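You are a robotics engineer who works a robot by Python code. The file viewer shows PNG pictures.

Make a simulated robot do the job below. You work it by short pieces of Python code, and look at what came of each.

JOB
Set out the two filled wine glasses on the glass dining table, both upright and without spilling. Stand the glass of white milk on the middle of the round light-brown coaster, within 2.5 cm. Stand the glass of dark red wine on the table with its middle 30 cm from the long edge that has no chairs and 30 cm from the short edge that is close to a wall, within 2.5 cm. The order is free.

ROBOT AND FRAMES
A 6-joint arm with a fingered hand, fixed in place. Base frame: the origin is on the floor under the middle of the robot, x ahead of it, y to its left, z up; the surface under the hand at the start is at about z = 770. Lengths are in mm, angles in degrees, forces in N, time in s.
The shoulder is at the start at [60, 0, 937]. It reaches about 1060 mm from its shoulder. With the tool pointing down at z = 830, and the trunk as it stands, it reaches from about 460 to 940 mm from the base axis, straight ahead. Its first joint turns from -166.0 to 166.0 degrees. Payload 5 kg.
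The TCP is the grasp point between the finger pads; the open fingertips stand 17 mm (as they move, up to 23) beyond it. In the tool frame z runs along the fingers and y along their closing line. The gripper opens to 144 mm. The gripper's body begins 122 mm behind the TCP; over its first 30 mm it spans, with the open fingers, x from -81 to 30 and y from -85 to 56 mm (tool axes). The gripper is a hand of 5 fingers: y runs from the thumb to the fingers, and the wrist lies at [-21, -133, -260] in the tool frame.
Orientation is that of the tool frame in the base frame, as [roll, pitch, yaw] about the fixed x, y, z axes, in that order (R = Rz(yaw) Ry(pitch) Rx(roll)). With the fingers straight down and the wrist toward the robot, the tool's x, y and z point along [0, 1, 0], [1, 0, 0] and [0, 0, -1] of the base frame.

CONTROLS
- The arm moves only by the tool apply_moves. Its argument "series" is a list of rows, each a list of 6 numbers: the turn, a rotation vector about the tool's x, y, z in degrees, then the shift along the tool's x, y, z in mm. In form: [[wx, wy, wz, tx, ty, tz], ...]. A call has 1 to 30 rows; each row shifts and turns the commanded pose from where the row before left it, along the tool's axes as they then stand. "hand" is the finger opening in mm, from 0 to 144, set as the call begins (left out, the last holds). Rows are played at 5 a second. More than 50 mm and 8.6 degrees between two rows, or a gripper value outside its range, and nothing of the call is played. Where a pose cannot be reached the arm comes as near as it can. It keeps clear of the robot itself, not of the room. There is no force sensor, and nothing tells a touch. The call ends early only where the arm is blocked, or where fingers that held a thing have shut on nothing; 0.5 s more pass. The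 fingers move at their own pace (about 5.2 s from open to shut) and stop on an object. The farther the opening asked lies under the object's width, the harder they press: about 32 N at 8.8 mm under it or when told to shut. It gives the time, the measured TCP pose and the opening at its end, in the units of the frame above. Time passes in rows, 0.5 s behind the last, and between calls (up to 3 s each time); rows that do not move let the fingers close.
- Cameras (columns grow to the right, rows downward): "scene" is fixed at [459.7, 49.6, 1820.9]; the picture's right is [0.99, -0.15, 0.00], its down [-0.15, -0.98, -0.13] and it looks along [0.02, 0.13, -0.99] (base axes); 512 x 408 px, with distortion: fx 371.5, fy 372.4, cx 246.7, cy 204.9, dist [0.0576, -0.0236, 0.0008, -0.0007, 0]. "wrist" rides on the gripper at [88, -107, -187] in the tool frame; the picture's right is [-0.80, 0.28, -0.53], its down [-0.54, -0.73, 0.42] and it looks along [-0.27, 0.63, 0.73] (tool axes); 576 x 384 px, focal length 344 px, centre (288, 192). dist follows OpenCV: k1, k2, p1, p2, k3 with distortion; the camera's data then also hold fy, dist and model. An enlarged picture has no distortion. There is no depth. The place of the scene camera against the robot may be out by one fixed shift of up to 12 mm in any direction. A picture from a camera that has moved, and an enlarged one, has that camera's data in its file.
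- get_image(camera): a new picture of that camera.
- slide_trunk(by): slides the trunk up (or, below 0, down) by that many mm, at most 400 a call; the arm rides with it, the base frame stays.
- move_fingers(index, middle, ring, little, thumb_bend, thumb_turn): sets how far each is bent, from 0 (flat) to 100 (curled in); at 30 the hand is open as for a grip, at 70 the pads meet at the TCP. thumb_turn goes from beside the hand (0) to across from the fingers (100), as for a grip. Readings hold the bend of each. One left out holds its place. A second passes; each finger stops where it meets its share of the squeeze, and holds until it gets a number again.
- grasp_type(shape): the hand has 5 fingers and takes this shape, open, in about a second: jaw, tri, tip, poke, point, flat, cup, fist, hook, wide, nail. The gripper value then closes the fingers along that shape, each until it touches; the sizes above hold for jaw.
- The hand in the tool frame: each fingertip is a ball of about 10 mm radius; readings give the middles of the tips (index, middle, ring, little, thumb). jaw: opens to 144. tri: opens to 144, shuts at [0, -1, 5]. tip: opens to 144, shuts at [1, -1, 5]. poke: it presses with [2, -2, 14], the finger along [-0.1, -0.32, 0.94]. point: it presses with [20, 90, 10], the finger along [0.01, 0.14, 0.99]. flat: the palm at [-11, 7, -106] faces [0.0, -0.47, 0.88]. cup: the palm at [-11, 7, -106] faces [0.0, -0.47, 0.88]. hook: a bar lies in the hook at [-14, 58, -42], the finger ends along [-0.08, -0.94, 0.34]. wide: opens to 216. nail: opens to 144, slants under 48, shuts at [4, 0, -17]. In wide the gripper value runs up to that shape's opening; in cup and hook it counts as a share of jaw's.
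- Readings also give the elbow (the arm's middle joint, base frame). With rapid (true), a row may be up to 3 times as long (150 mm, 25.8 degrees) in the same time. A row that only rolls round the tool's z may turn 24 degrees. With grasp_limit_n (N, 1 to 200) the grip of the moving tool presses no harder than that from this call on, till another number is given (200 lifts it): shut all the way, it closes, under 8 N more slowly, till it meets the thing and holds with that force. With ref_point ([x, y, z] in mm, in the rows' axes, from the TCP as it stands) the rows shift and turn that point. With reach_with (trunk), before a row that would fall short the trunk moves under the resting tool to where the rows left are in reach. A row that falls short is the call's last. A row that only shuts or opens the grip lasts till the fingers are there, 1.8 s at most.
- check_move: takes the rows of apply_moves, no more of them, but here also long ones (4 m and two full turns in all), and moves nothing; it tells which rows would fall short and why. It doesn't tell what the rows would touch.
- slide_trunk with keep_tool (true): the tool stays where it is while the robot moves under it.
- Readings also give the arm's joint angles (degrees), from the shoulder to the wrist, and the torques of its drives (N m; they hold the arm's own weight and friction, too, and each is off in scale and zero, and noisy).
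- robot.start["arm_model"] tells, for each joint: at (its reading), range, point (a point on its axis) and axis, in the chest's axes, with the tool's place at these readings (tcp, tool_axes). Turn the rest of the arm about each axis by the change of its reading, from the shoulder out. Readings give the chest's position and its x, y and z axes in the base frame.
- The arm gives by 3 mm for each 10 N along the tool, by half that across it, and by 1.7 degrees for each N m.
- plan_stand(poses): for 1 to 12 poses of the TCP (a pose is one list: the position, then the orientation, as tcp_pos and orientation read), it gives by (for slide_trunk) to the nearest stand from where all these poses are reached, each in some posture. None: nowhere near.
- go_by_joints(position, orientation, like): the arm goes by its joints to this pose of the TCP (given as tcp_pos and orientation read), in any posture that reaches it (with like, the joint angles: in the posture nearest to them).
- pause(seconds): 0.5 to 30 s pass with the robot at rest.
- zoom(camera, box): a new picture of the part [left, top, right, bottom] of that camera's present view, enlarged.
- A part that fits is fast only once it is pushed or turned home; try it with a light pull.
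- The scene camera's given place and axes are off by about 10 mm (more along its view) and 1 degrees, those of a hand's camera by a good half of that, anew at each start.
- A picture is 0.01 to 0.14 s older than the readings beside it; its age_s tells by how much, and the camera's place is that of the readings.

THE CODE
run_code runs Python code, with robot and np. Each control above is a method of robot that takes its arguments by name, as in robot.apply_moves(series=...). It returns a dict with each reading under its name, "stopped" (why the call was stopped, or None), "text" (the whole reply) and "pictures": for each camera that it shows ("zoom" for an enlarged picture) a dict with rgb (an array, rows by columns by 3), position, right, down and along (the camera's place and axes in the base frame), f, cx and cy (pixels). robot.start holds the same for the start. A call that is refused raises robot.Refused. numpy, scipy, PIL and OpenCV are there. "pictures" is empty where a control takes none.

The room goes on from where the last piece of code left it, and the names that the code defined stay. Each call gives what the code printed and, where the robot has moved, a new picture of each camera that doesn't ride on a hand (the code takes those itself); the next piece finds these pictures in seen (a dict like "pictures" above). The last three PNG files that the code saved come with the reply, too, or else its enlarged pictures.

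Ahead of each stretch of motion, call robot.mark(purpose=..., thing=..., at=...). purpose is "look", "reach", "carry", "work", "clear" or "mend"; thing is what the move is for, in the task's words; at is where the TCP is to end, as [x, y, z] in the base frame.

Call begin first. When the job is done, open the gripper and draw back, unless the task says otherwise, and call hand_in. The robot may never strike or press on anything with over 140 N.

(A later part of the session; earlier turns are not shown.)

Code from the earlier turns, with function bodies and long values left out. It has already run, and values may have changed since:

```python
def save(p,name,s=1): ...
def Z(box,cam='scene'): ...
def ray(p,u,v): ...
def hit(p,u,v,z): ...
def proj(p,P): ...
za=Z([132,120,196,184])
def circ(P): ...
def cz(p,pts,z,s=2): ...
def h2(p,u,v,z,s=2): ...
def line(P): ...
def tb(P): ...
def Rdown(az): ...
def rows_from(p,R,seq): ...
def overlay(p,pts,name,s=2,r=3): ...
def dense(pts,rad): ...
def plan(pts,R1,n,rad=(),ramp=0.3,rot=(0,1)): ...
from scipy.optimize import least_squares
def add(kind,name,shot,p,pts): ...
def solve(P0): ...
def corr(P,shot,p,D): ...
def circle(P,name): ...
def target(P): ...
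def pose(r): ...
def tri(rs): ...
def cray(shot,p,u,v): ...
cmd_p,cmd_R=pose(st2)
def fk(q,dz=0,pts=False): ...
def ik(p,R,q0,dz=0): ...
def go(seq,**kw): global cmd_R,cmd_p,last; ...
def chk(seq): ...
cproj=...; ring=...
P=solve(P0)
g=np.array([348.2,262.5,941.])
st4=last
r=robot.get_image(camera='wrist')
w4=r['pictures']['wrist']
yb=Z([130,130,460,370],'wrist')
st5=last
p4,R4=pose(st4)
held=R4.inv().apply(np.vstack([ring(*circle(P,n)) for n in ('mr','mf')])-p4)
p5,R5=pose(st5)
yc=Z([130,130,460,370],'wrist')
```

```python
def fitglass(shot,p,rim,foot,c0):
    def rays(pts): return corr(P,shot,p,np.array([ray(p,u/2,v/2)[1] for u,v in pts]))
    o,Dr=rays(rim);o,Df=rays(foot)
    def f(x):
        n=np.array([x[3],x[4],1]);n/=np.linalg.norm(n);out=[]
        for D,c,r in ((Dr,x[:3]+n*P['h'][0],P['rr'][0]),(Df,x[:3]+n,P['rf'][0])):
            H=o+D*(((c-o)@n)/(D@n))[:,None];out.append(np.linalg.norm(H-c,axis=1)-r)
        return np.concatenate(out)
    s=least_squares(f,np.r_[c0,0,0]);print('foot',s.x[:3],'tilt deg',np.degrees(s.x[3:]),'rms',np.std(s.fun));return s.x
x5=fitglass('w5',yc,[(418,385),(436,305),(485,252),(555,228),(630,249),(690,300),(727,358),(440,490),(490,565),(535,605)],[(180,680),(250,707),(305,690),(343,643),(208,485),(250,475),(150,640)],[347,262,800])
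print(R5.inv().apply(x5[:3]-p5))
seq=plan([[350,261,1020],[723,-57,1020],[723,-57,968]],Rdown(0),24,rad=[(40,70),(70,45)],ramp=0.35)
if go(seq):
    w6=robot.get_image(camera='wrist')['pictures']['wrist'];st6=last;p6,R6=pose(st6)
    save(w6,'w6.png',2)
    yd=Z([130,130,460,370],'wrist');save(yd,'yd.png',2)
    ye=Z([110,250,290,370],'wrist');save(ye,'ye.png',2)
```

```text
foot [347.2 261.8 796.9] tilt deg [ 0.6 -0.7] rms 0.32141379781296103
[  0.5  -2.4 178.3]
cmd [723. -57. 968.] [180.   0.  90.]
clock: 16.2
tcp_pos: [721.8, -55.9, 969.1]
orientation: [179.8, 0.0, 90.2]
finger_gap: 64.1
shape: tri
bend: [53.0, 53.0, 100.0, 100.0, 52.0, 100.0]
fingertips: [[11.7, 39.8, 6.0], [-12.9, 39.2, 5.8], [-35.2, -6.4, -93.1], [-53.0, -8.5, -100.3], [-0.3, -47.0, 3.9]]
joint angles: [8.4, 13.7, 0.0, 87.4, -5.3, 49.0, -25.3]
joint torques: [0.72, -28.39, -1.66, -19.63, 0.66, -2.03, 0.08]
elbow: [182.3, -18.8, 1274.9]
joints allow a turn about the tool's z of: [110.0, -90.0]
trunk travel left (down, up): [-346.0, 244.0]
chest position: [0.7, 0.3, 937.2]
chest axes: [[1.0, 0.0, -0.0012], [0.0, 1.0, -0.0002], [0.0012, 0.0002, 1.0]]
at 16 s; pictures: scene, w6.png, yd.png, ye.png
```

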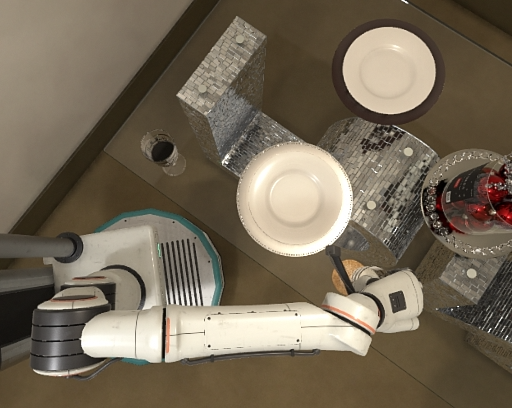

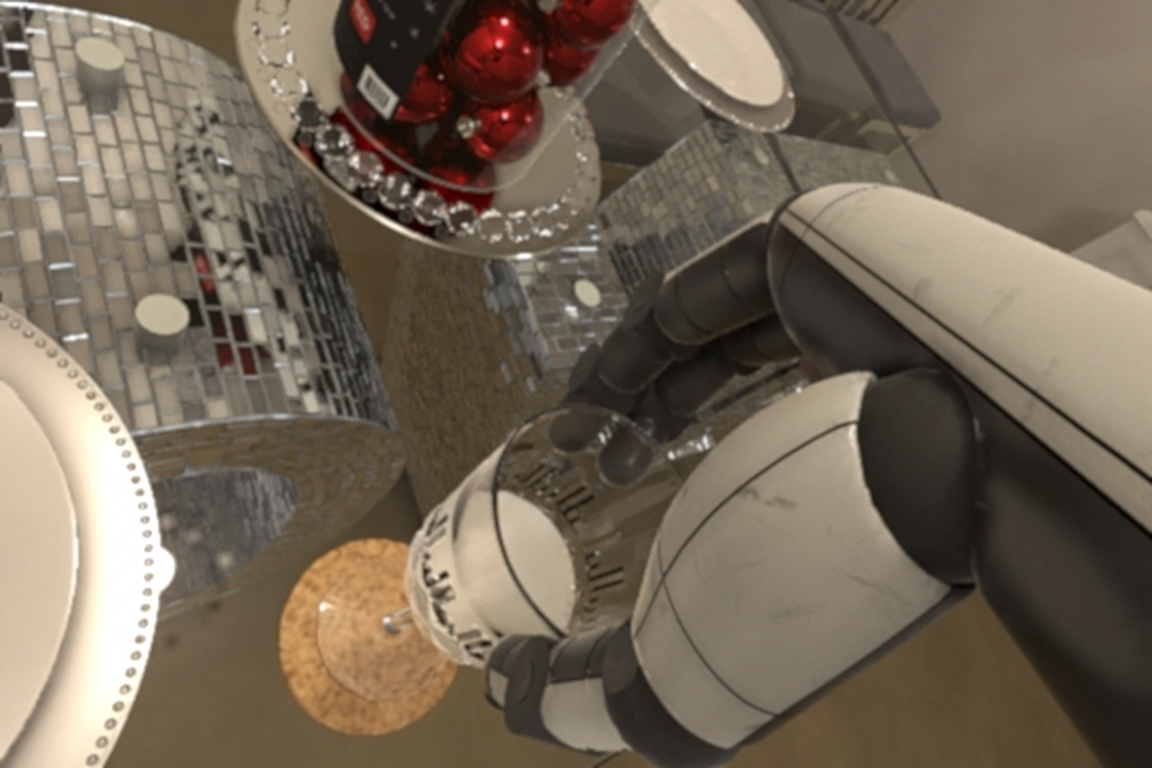

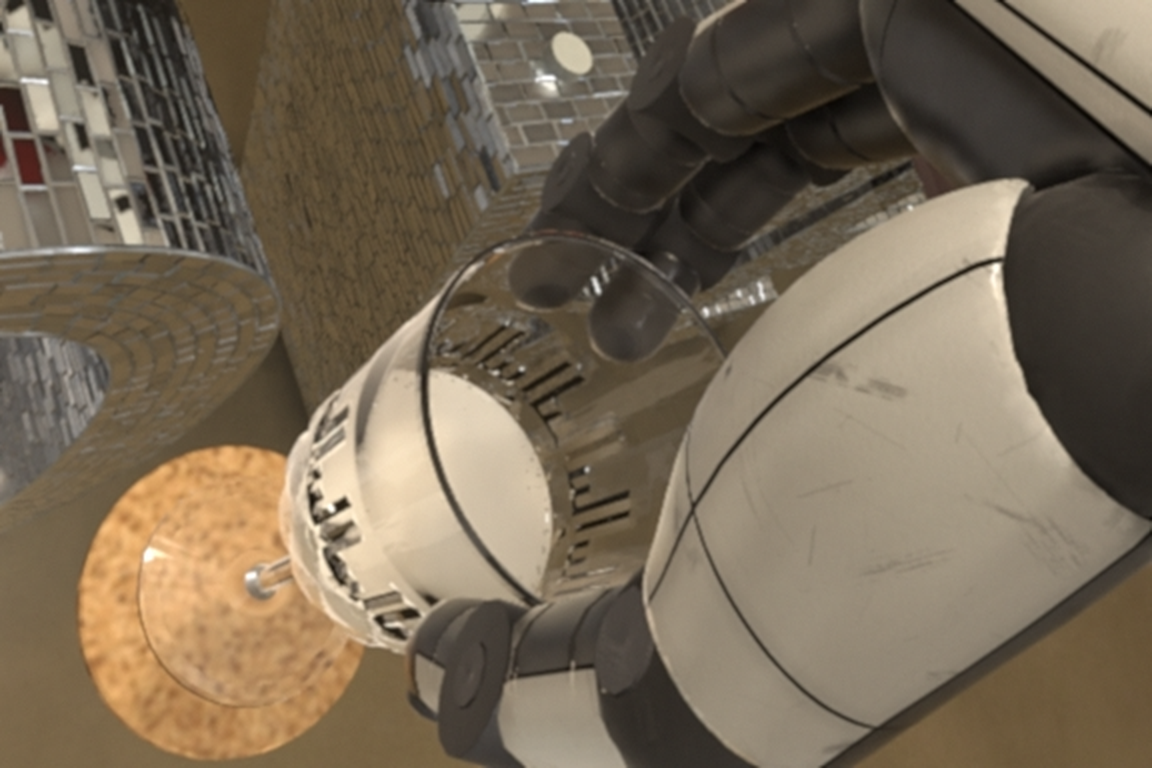

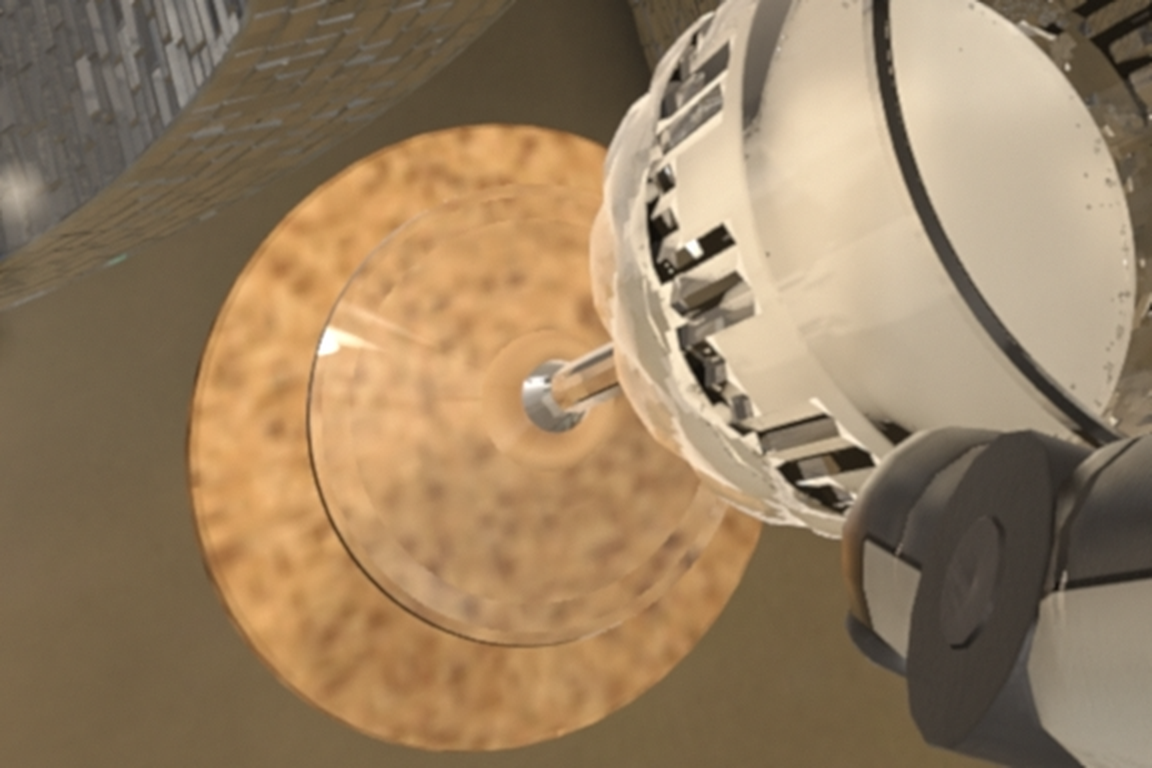

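```python
add('pt','s3','w6',w6,[(162,314)]);add('pt','s4','w6',w6,[(100,53)]);add('pt','s5','w6',yd,[(571,53)])
add('c','co','w6',ye,[(190,450),(225,305),(330,180),(490,123),(605,148),(762,525),(700,635),(600,718),(470,751),(330,712),(230,605)])
P0=dict(P);P0['w6']=np.zeros(6)
import io,contextlib
with contextlib.redirect_stdout(io.StringIO()) as f: P=solve(P0)
print('\n'.join(f.getvalue().split('\n')[-30:]));print(target(P))
def conv(pa,pb,pts):
    return [tuple(2*proj(pb,ray(pa,u/2,v/2)[0]+300*ray(pa,u/2,v/2)[1])[0]) for u,v in pts]
x6=fitglass('w6',yd,[(419,385),(437,305),(485,252),(555,228),(630,249),(690,300),(727,358),(440,490),(490,565),(535,605)],conv(ye,yd,[(307,420),(330,320),(400,228),(500,186),(345,548),(430,624),(530,647),(640,614),(722,522)]),[722,-57,790])
print(R6.inv().apply(x6[:3]-p6))
```

```text
mf w3 [-0.2  0.9 -0.3]
s4 w3 [ 0.  -0.1]
s3 w6 [0.2 0.2]
s4 w6 [0.7 0. ]
s5 w6 [-0.4  0.3]
co w6 [-0.  -0.4 -0.4  0.2 -0.7  0.1 -0.4  0.1  0.3  0.2 -0.3]
S [0.4, 3.07, 19.77, -0.16, 0.83, -0.39] +- [2.1 2.  3.5 0.1 0.1 0.1]
M [-1.74, 1.01, -1.78, 0.23, 0.62, 0.07] +- [1.9 1.7 2.4 0.1 0.1 0.1]
w0 [-0.53, 0.22, -0.03, 0.08, 0.05, -0.07] +- [0.6 0.6 0.6 0.1 0.1 0.1]
w1 [-0.05, -0.17, 0.27, 0.02, -0.05, -0.05] +- [0.7 0.7 0.6 0.1 0.1 0.1]
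s1 [392.59, 569.23] +- [1.9 2. ]
s2 [530.67, 707.05] +- [2.3 2.3]
s3 [825.42, 134.78] +- [2.  1.9]
s4 [963.42, 272.42] +- [2.5 2.3]
s5 [1057.9, -98.09] +- [2.7 2.6]
zs [757.96] +- [3.1]
zt [769.47] +- [3.]
co [720.85, -57.23] +- [1.8 1.8]
rc [50.02] +- [0.2]
hc [5.02] +- [1.]
w [275.94, 346.73] +- [1.5 1.5]
m [346.72, 261.75] +- [1.5 1.4]
rr [41.25] +- [0.1]
rf [36.11] +- [0.1]
h [191.8] +- [1.1]
C [70.99, 424.86] +- [1.8 1.9]
th [-45.13] +- [0.2]
w3 [0.4, -0.06, -0.2, 0.06, 0.01, 0.03] +- [0.6 0.7 0.6 0.1 0.1 0.1]
w6 [0.19, 0.0, -0.07, -0.14, -0.04, 0.08] +- [0.7 0.7 0.6 0.1 0.1 0.1]

[495.3 423.9]
foot [719.4 -56.8 793.2] tilt deg [ 0.7 -0.8] rms 0.34676927976416716
[ -0.9  -3.  175.9]
at 16 s; pictures: none, as the robot has not moved
```

```python
seq=[(np.array([x,-57.3,z]),Rdown(0)) for x,z in [(723.3,966),(724,961),(724.3,956),(724.3,952.5),(724.3,950),(724.3,948)]]
go(seq)
st7=last;p7,R7=pose(st7)
yf=Z([110,250,290,370],'wrist');save(yf,'yf.png',2)
yg=Z([130,130,460,370],'wrist');save(yg,'yg.png',2)
```

```text
cmd [724.3 -57.3 948. ] [180.   0.  90.]
clock: 17.8
tcp_pos: [723.1, -57.7, 950.4]
orientation: [179.9, 0.0, 90.2]
finger_gap: 64.1
shape: tri
bend: [53.0, 53.0, 100.0, 100.0, 52.0, 100.0]
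fingertips: [[11.7, 39.8, 6.0], [-12.9, 39.2, 5.8], [-35.2, -6.4, -93.1], [-53.0, -8.5, -100.3], [-0.3, -47.0, 3.9]]
joint angles: [8.4, 14.5, 0.0, 89.1, -4.1, 46.2, -25.1]
joint torques: [1.32, -29.38, -2.0, -19.29, 0.79, -2.08, 0.03]
elbow: [184.8, -19.2, 1268.0]
joints allow a turn about the tool's z of: [110.0, -90.0]
trunk travel left (down, up): [-346.0, 244.0]
chest position: [0.8, 0.3, 937.2]
chest axes: [[1.0, 0.0, -0.0013], [0.0, 1.0, -0.0002], [0.0013, 0.0002, 1.0]]
at 18 s; pictures: scene, yf.png, yg.png
```

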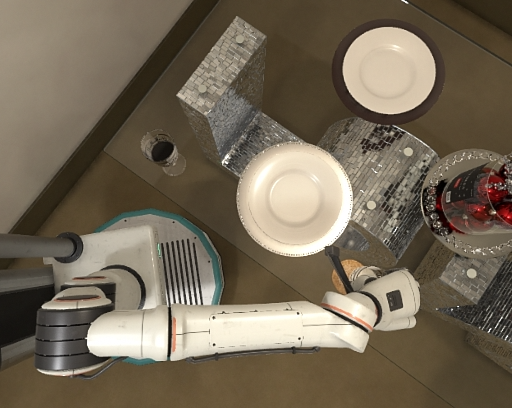

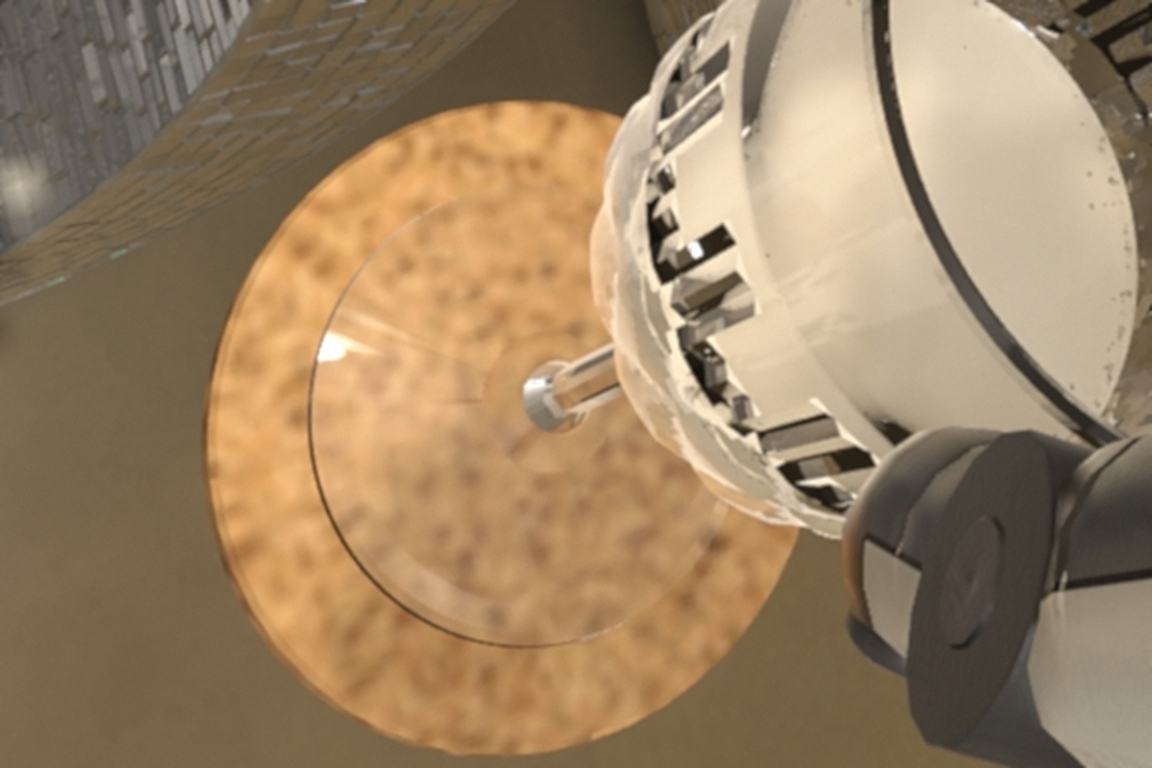

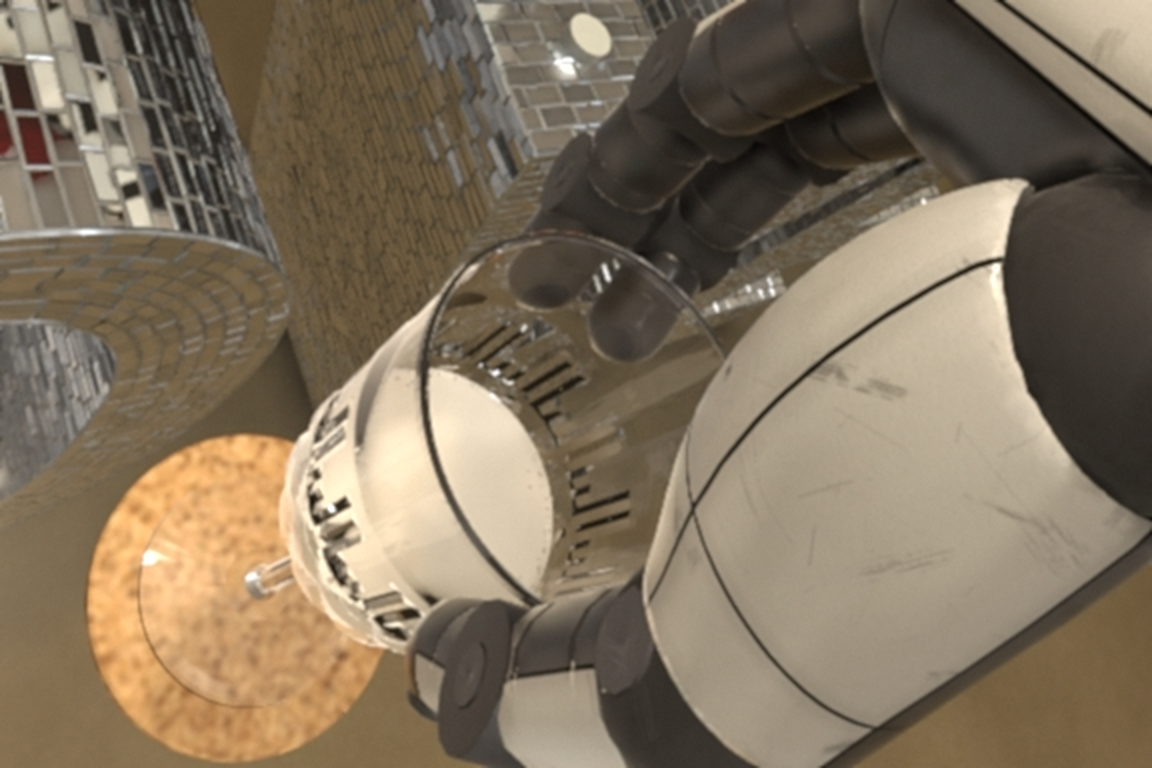

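```python
g=np.array([724.3,-57.3,946.])
robot.mark(purpose='clear',thing='glass of white milk',at=[724,-57,1010])
go([(g,Rdown(0))]*6,hand=108)
st8=last
yg=Z([130,130,460,370],'wrist');save(yg,'yg.png',2)
```

```text
cmd [724.3 -57.3 946. ] [180.   0.  90.]
clock: 19.5
tcp_pos: [724.1, -57.2, 948.3]
orientation: [179.8, 0.0, 90.2]
finger_gap: 110.4
shape: tri
bend: [40.0, 40.0, 96.0, 97.0, 39.0, 99.0]
fingertips: [[11.5, 63.2, 5.8], [-12.9, 63.9, 5.8], [-35.6, -9.6, -80.2], [-51.5, -11.2, -89.5], [-0.3, -66.1, 5.5]]
joint angles: [8.4, 14.6, 0.0, 89.3, -4.0, 45.8, -25.0]
joint torques: [1.01, -28.59, -2.12, -19.53, 0.66, -1.84, 0.08]
elbow: [185.8, -19.4, 1269.2]
joints allow a turn about the tool's z of: [110.0, -90.0]
trunk travel left (down, up): [-346.0, 244.0]
chest position: [0.7, 0.3, 937.2]
chest axes: [[1.0, 0.0, -0.0012], [0.0, 1.0, -0.0002], [0.0012, 0.0002, 1.0]]
at 19 s; pictures: scene, yg.png
```

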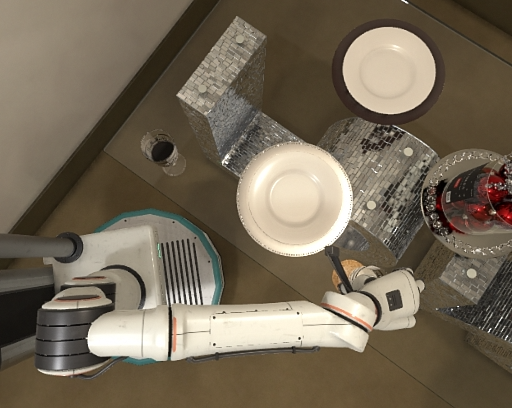

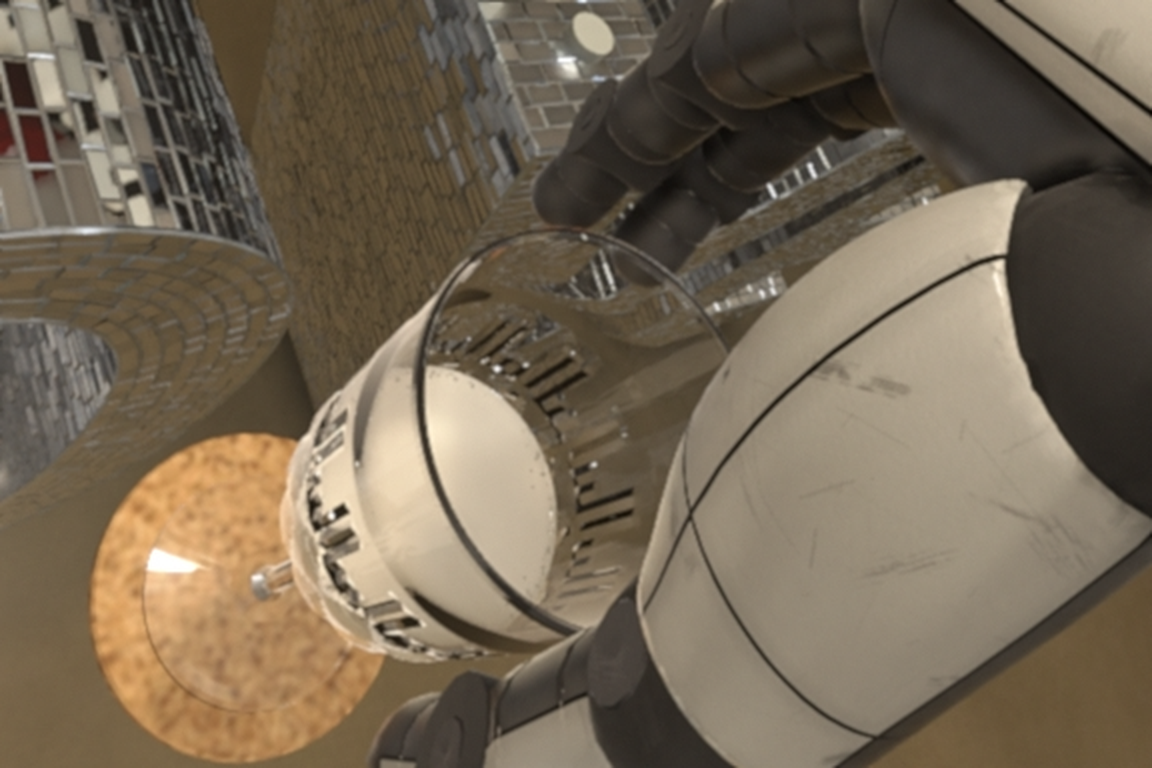

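```python
zz=Z([132,120,196,184]);print('wine glass picture change',np.abs(zz['rgb'][50:240,100:320].astype(float)-za['rgb'][50:240,100:320]).mean())
AZ=35
gw=np.r_[P['w']+1.5*np.array([np.cos(np.radians(AZ)),np.sin(np.radians(AZ))]),941]
print(gw)
go(plan([[724.3,-57.3,1004]],Rdown(0),4,ramp=0.5))
robot.mark(purpose='reach',thing='glass of dark red wine',at=list(gw))
seq=plan([[520,210,1030],[gw[0],gw[1],1022],gw],Rdown(AZ),23,rad=[(200,180),(60,30)],ramp=0.3,rot=(0,0.88))
if go(seq):
    st9=last;p9,R9=pose(st9)
    w9=robot.get_image(camera='wrist')['pictures']['wrist']
    overlay(cproj('w9',w9),np.vstack([ring(*circle(P,n)) for n in ('wr','wf')]+[ring(target(P),36,P['zt'][0])]),'w9.png')
    yh=Z([130,130,460,370],'wrist');save(yh,'yh.png',2)
```

```text
wine glass picture change 2.0429824561403507
[277.2 347.6 941. ]
cmd [ 724.3  -57.3 1004. ] [180.   0.  90.]
clock: 20.7
tcp_pos: [723.5, -57.0, 1007.7]
orientation: [179.8, 0.1, 90.2]
finger_gap: 110.5
shape: tri
bend: [40.0, 40.0, 95.0, 96.0, 39.0, 99.0]
fingertips: [[11.5, 63.2, 5.8], [-12.9, 63.9, 5.8], [-34.9, -10.3, -79.4], [-51.1, -11.6, -87.9], [-0.3, -66.1, 5.5]]
joint angles: [8.4, 13.7, 0.0, 82.3, -7.8, 55.2, -26.3]
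joint torques: [1.63, -27.06, -1.73, -19.64, 0.63, -1.73, 0.05]
elbow: [182.0, -19.4, 1271.5]
joints allow a turn about the tool's z of: [100.0, -80.0]
trunk travel left (down, up): [-346.0, 244.0]
chest position: [0.7, 0.3, 937.2]
chest axes: [[1.0, 0.0, -0.0012], [0.0, 1.0, -0.0002], [0.0012, 0.0002, 1.0]]
cmd [277.2 347.6 941. ] [180.   0. 125.]
clock: 26.2
tcp_pos: [278.2, 347.1, 941.2]
orientation: [-179.8, 0.1, 125.1]
finger_gap: 110.5
shape: tri
bend: [40.0, 40.0, 95.0, 96.0, 39.0, 99.0]
fingertips: [[11.5, 63.2, 5.8], [-12.9, 63.9, 5.8], [-34.9, -10.3, -79.4], [-51.1, -11.6, -87.9], [-0.3, -66.1, 5.5]]
joint angles: [-64.4, -27.0, 0.0, 131.9, -38.4, 52.1, 28.4]
joint torques: [1.17, -10.15, -2.7, -18.54, -0.8, -1.9, -0.03]
elbow: [5.2, -113.9, 1269.2]
joints allow a turn about the tool's z of: [200.0, -130.0]
trunk travel left (down, up): [-346.0, 244.0]
chest position: [0.2, 0.4, 937.0]
chest axes: [[1.0, 0.0, 0.0001], [0.0, 1.0, -0.0008], [-0.0001, 0.0008, 1.0]]
at 26 s; pictures: scene, w9.png, yh.png
```

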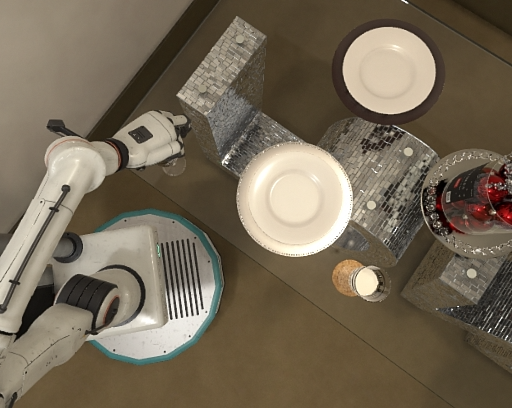

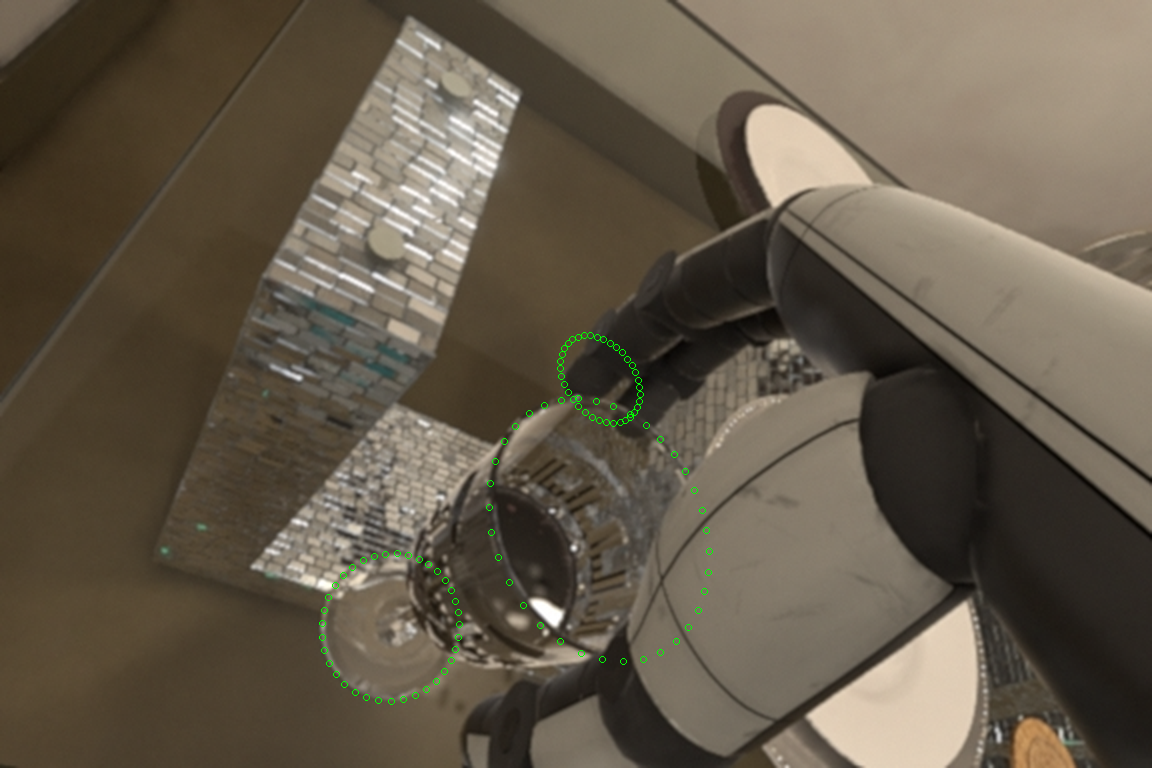

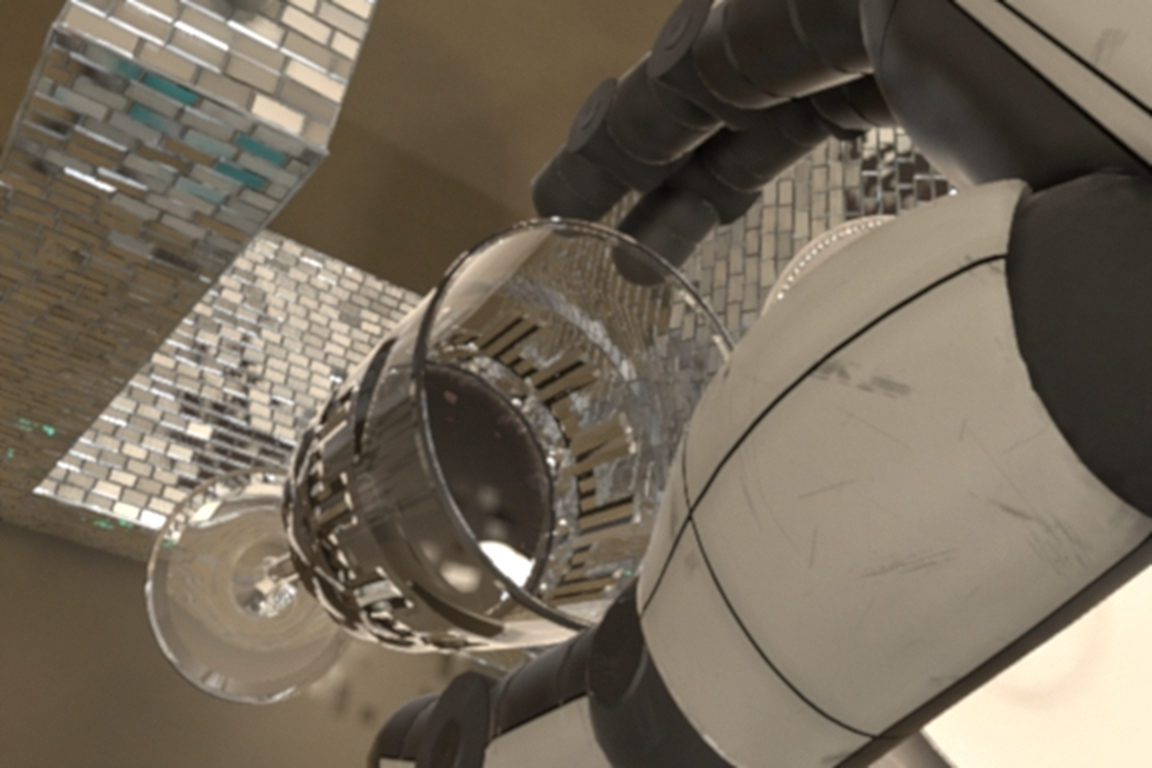

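```python
go([(gw,Rdown(AZ))]*7,hand=0,grasp_limit_n=14);st10=last;p10,R10=pose(st10)
T=target(P);gt=np.r_[T+3*np.array([np.cos(np.radians(AZ)),np.sin(np.radians(AZ))]),941]
if 58<last['finger_gap']<72:
    robot.mark(purpose='carry',thing='glass of dark red wine',at=list(gt))
    seq=plan([[gw[0],gw[1],980],[gt[0],gt[1],980],[gt[0],gt[1],956]],Rdown(AZ),16,rad=[(25,50),(50,22)],ramp=0.4)
    if go(seq):
        st11=last;p11,R11=pose(st11)
w11=robot.get_image(camera='wrist')['pictures']['wrist'];save(w11,'w11.png',2)
yi=Z([130,130,460,370],'wrist');save(yi,'yi.png',2)
zm=Z([322,250,402,314]);save(zm,'zm.png',2)
```

```text
cmd [277.2 347.6 941. ] [180.   0. 125.]
clock: 29.6
tcp_pos: [278.1, 347.2, 941.0]
orientation: [-179.8, 0.1, 125.1]
finger_gap: 62.9
shape: tri
bend: [53.0, 54.0, 100.0, 100.0, 51.0, 100.0]
fingertips: [[11.7, 39.8, 6.1], [-12.3, 39.0, 5.5], [-36.0, -6.9, -93.4], [-51.5, -7.3, -98.9], [-0.3, -47.5, 4.0]]
joint angles: [-64.4, -27.0, 0.0, 131.9, -38.4, 52.2, 28.5]
joint torques: [1.48, -9.09, -2.19, -19.25, -0.92, -2.01, 0.14]
elbow: [5.2, -113.9, 1269.2]
joints allow a turn about the tool's z of: [200.0, -130.0]
trunk travel left (down, up): [-346.0, 244.0]
chest position: [0.2, 0.4, 937.0]
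chest axes: [[1.0, 0.0, 0.0001], [0.0, 1.0, -0.0009], [-0.0001, 0.0009, 1.0]]
cmd [497.7 425.6 956. ] [180.  -0. 125.]
clock: 33.7
tcp_pos: [497.8, 426.3, 955.3]
orientation: [-179.8, 0.1, 125.1]
finger_gap: 62.7
shape: tri
bend: [53.0, 54.0, 100.0, 100.0, 51.0, 100.0]
fingertips: [[11.7, 39.8, 6.1], [-12.3, 39.0, 5.5], [-36.0, -6.9, -93.4], [-51.5, -7.3, -98.9], [-0.3, -47.5, 4.0]]
joint angles: [-44.3, 4.7, 0.0, 100.3, -20.5, 45.1, 2.5]
joint torques: [1.38, -25.34, -1.66, -18.73, -0.17, -2.26, 0.13]
elbow: [107.5, 47.2, 1285.3]
joints allow a turn about the tool's z of: [110.0, -120.0]
trunk travel left (down, up): [-346.0, 244.0]
chest position: [1.2, 0.8, 937.1]
chest axes: [[1.0, 0.0, -0.0006], [0.0, 1.0, -0.0014], [0.0006, 0.0014, 1.0]]
at 34 s; pictures: scene, w11.png, yi.png, zm.png
```

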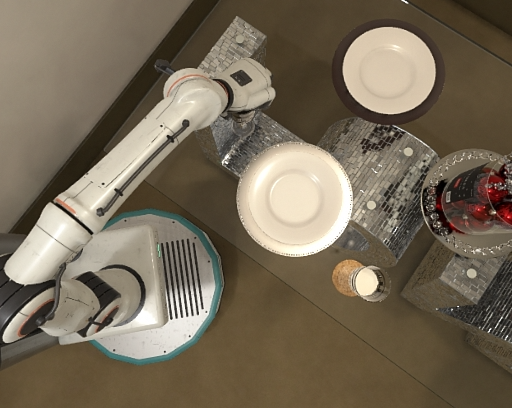

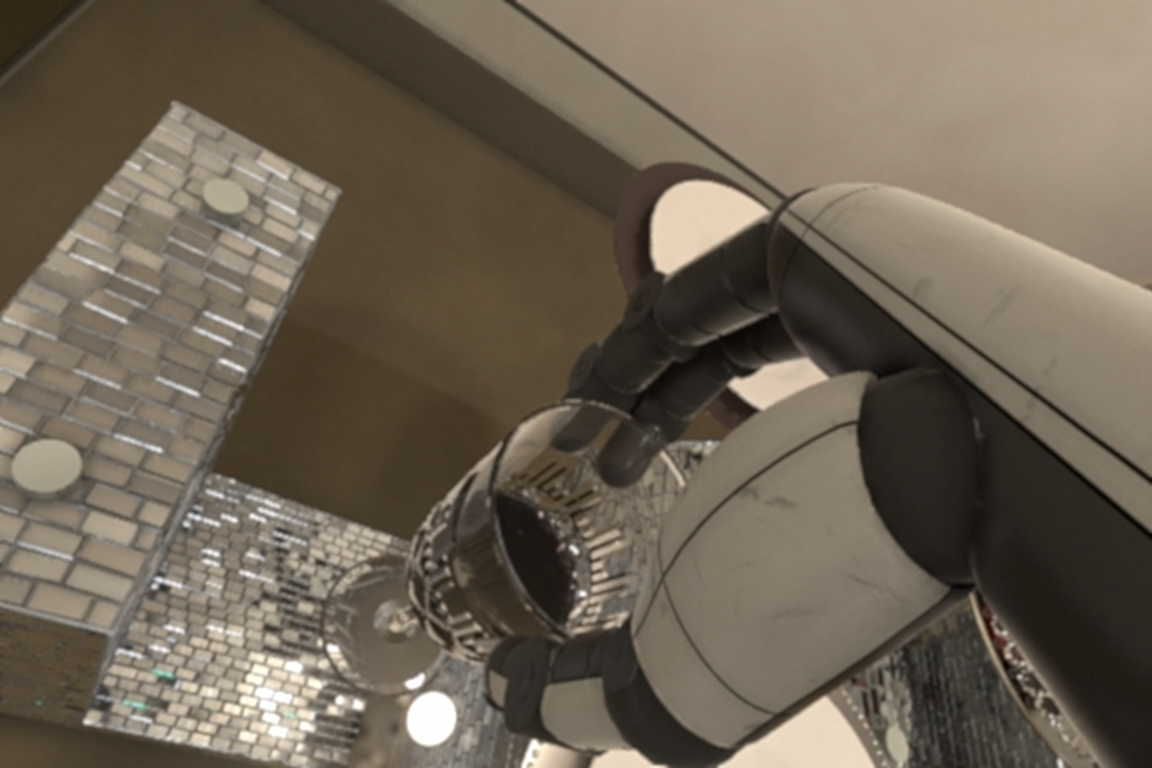

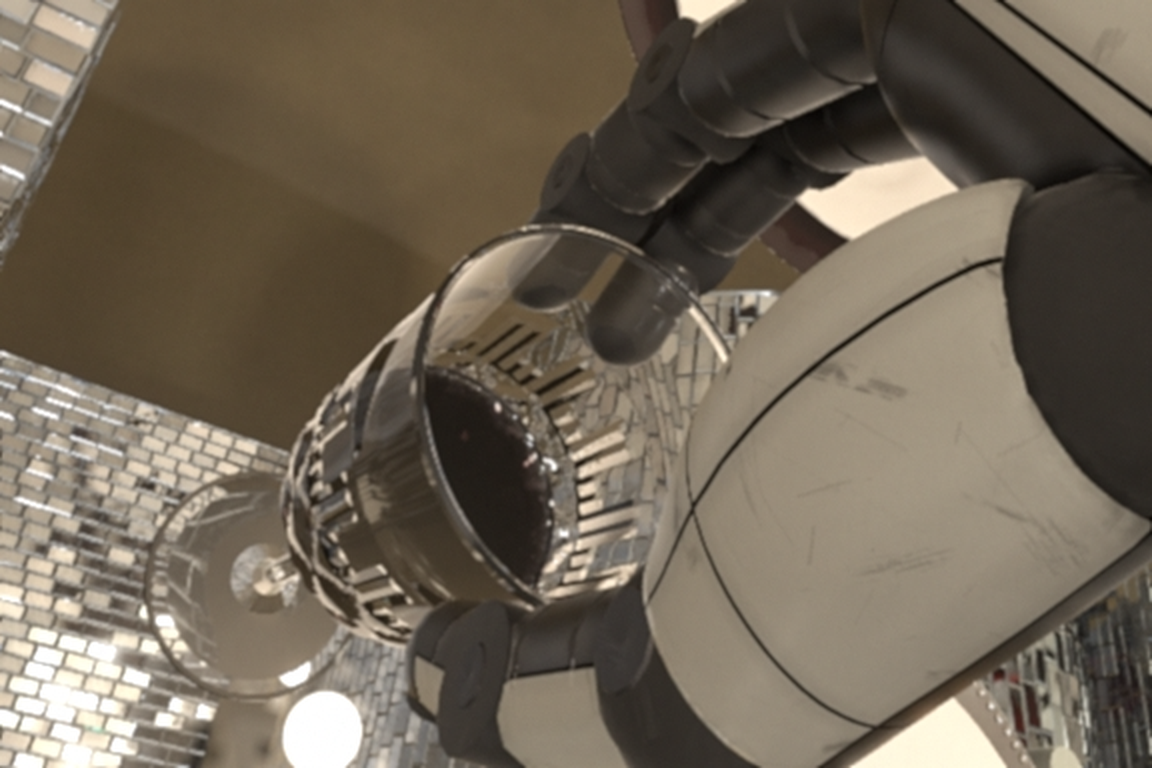

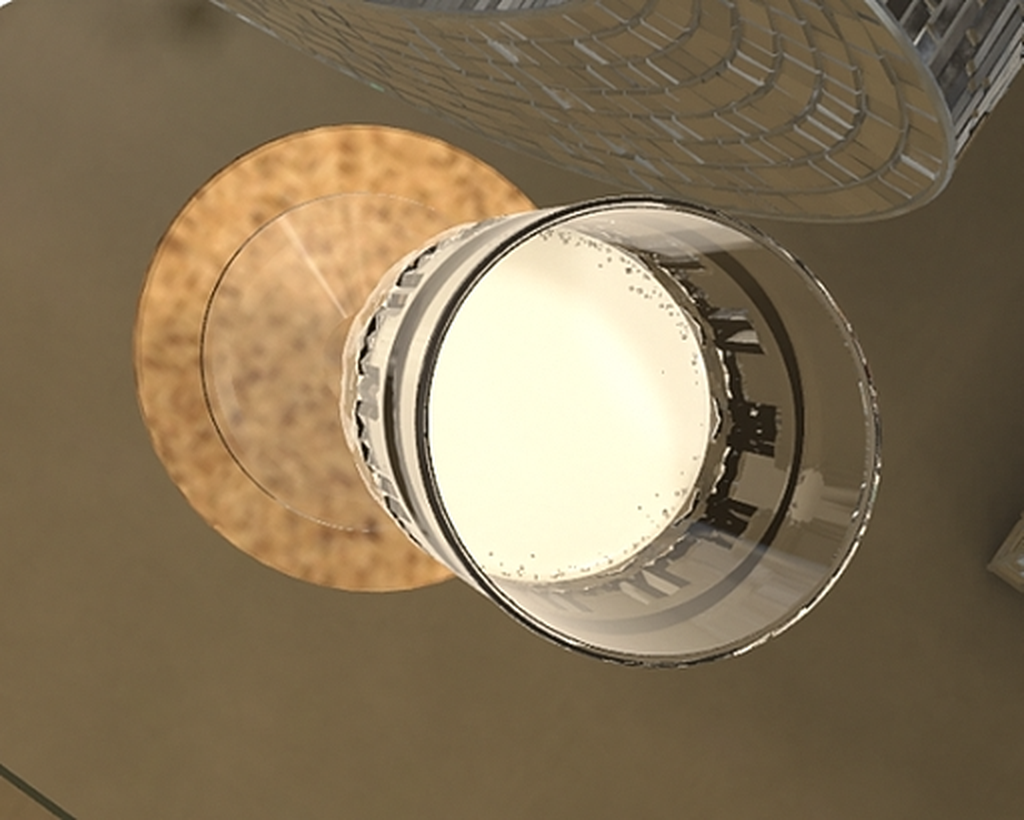

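```python
add('pt','s1','w11',w11,[(47,465)]);add('pt','s2','w11',w11,[(226,196)])
P0=dict(P);P0['w11']=np.zeros(6)
with contextlib.redirect_stdout(io.StringIO()) as f: P=solve(P0)
print(target(P),P['zt'],P['w11'])
x11=fitglass('w11',yi,[(412,380),(432,300),(480,245),(550,223),(630,244),(695,295),(731,350),(434,490),(485,563),(535,607)],[(143,585),(165,515),(250,471),(170,660),(245,701),(305,685),(343,640)],[495,424,783])
def edges(xy):
    a=np.radians(P['th'][0]);d=np.array(xy[:2])-P['C'];return dict(short=d@[np.cos(a),np.sin(a)],long=d@[-np.sin(a),np.cos(a)])
print(edges(x11),R11.inv().apply(x11[:3]-p11))
```

```text
[495.  424.1] [769.4] [-0.  -0.1  0.  -0.  -0.   0. ]
foot [494.9 426.1 781.2] tilt deg [ 0.6 -0.3] rms 0.5297543696995248
{'short': np.float64(298.5034039707056), 'long': np.float64(301.28747295140244)} [  1.8  -1.9 174.1]
at 34 s; pictures: none, as the robot has not moved
```

```python
seq=[(np.array([497.8,y,z]),Rdown(AZ)) for y,z in [(425,954),(424.3,949.5),(424,945.5),(424,942.5),(424,940.5)]]
go(seq)
yj=Z([130,130,460,370],'wrist');save(yj,'yj.png',2)
```

```text
cmd [497.8 424.  940.5] [180.   0. 125.]
clock: 35.1
tcp_pos: [496.0, 424.0, 941.1]
orientation: [-179.8, 0.1, 125.1]
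finger_gap: 62.7
shape: tri
bend: [53.0, 54.0, 100.0, 100.0, 51.0, 100.0]
fingertips: [[12.2, 38.9, 6.0], [-12.3, 39.0, 5.5], [-36.0, -6.9, -93.4], [-51.5, -7.3, -98.9], [-0.3, -47.5, 4.0]]
joint angles: [-44.1, 4.9, 0.0, 102.1, -20.2, 42.8, 3.4]
joint torques: [0.67, -22.08, -1.73, -17.45, -0.21, -1.81, 0.1]
elbow: [109.2, 50.6, 1283.6]
joints allow a turn about the tool's z of: [120.0, -120.0]
trunk travel left (down, up): [-346.0, 244.0]
chest position: [1.0, 0.7, 937.2]
chest axes: [[1.0, 0.0, -0.0004], [0.0, 1.0, -0.0012], [0.0004, 0.0012, 1.0]]
at 35 s; pictures: scene, yj.png
```

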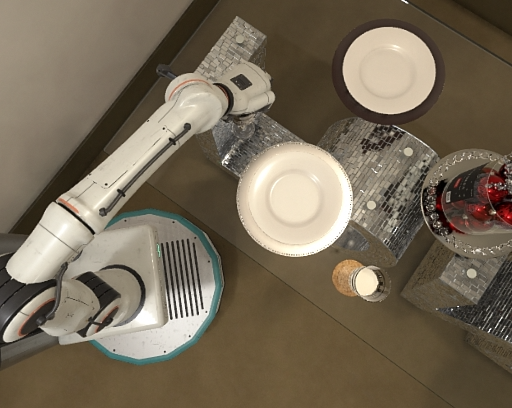

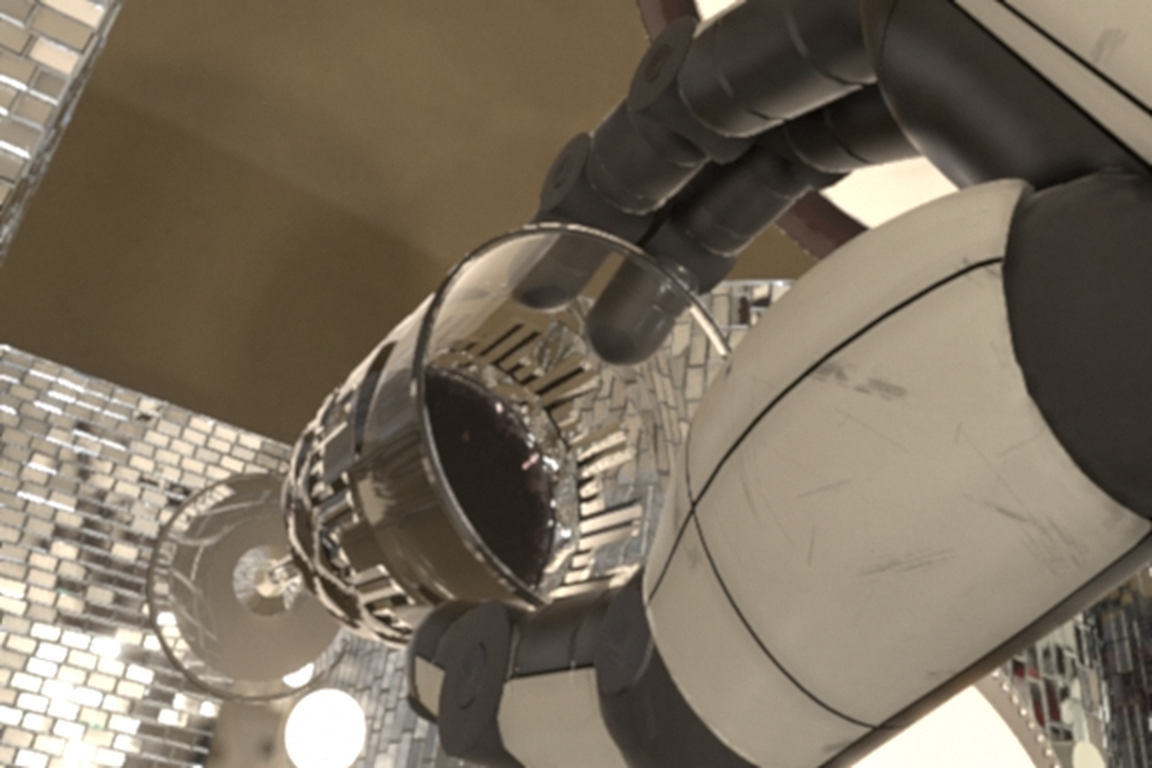

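```python
robot.mark(purpose='clear',thing='glass of dark red wine',at=[450,260,1050])
go([(cmd_p,cmd_R)]*6,hand=112)
if last['finger_gap']>104:
    go(plan([[497.8,424,1045],[450,260,1050]],Rdown(AZ),11,rad=[(45,60)],ramp=0.35),hand=130)
zw=Z([206,75,296,147]);save(zw,'zw.png',2)
s9=robot.get_image(camera='scene')['pictures']['scene'];save(s9,'s9.png',2.5)
w12=robot.get_image(camera='wrist')['pictures']['wrist'];save(w12,'w12.png',2)
```

```text
cmd [497.8 424.  940.5] [180.   0. 125.]
clock: 37.5
tcp_pos: [496.4, 424.1, 940.9]
orientation: [-179.8, 0.1, 125.1]
finger_gap: 112.9
shape: tri
bend: [39.0, 39.0, 95.0, 96.0, 39.0, 99.0]
fingertips: [[12.2, 64.6, 6.7], [-13.4, 66.3, 6.4], [-34.3, -10.7, -77.8], [-50.8, -11.8, -87.9], [0.0, -67.7, 4.1]]
joint angles: [-44.2, 4.9, 0.0, 102.2, -20.2, 42.7, 3.5]
joint torques: [1.28, -23.89, -2.04, -18.82, -0.13, -2.09, 0.04]
elbow: [109.2, 50.6, 1283.6]
joints allow a turn about the tool's z of: [120.0, -120.0]
trunk travel left (down, up): [-346.0, 244.0]
chest position: [1.1, 0.8, 937.1]
chest axes: [[1.0, 0.0, -0.0006], [0.0, 1.0, -0.0013], [0.0006, 0.0013, 1.0]]
cmd [ 450.  260. 1050.] [180.  -0. 125.]
clock: 40.3
tcp_pos: [449.5, 260.4, 1050.8]
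orientation: [-179.9, 0.3, 125.1]
finger_gap: 131.5
shape: tri
bend: [34.0, 34.0, 95.0, 96.0, 34.0, 98.0]
fingertips: [[12.5, 75.0, 5.6], [-11.9, 74.6, 5.7], [-34.3, -10.7, -77.8], [-50.8, -11.8, -87.9], [0.5, -76.8, 4.6]]
joint angles: [-29.8, -18.6, 0.0, 110.2, -12.4, 60.4, -23.0]
joint torques: [0.46, -13.92, -1.71, -18.23, 0.53, -1.88, 0.12]
elbow: [-4.9, -37.3, 1286.7]
joints allow a turn about the tool's z of: [120.0, -110.0]
trunk travel left (down, up): [-346.0, 244.0]
chest position: [0.8, 0.3, 937.1]
chest axes: [[1.0, 0.0, -0.0002], [0.0, 1.0, -0.0008], [0.0002, 0.0008, 1.0]]
at 40 s; pictures: scene, zw.png, s9.png, w12.png
```

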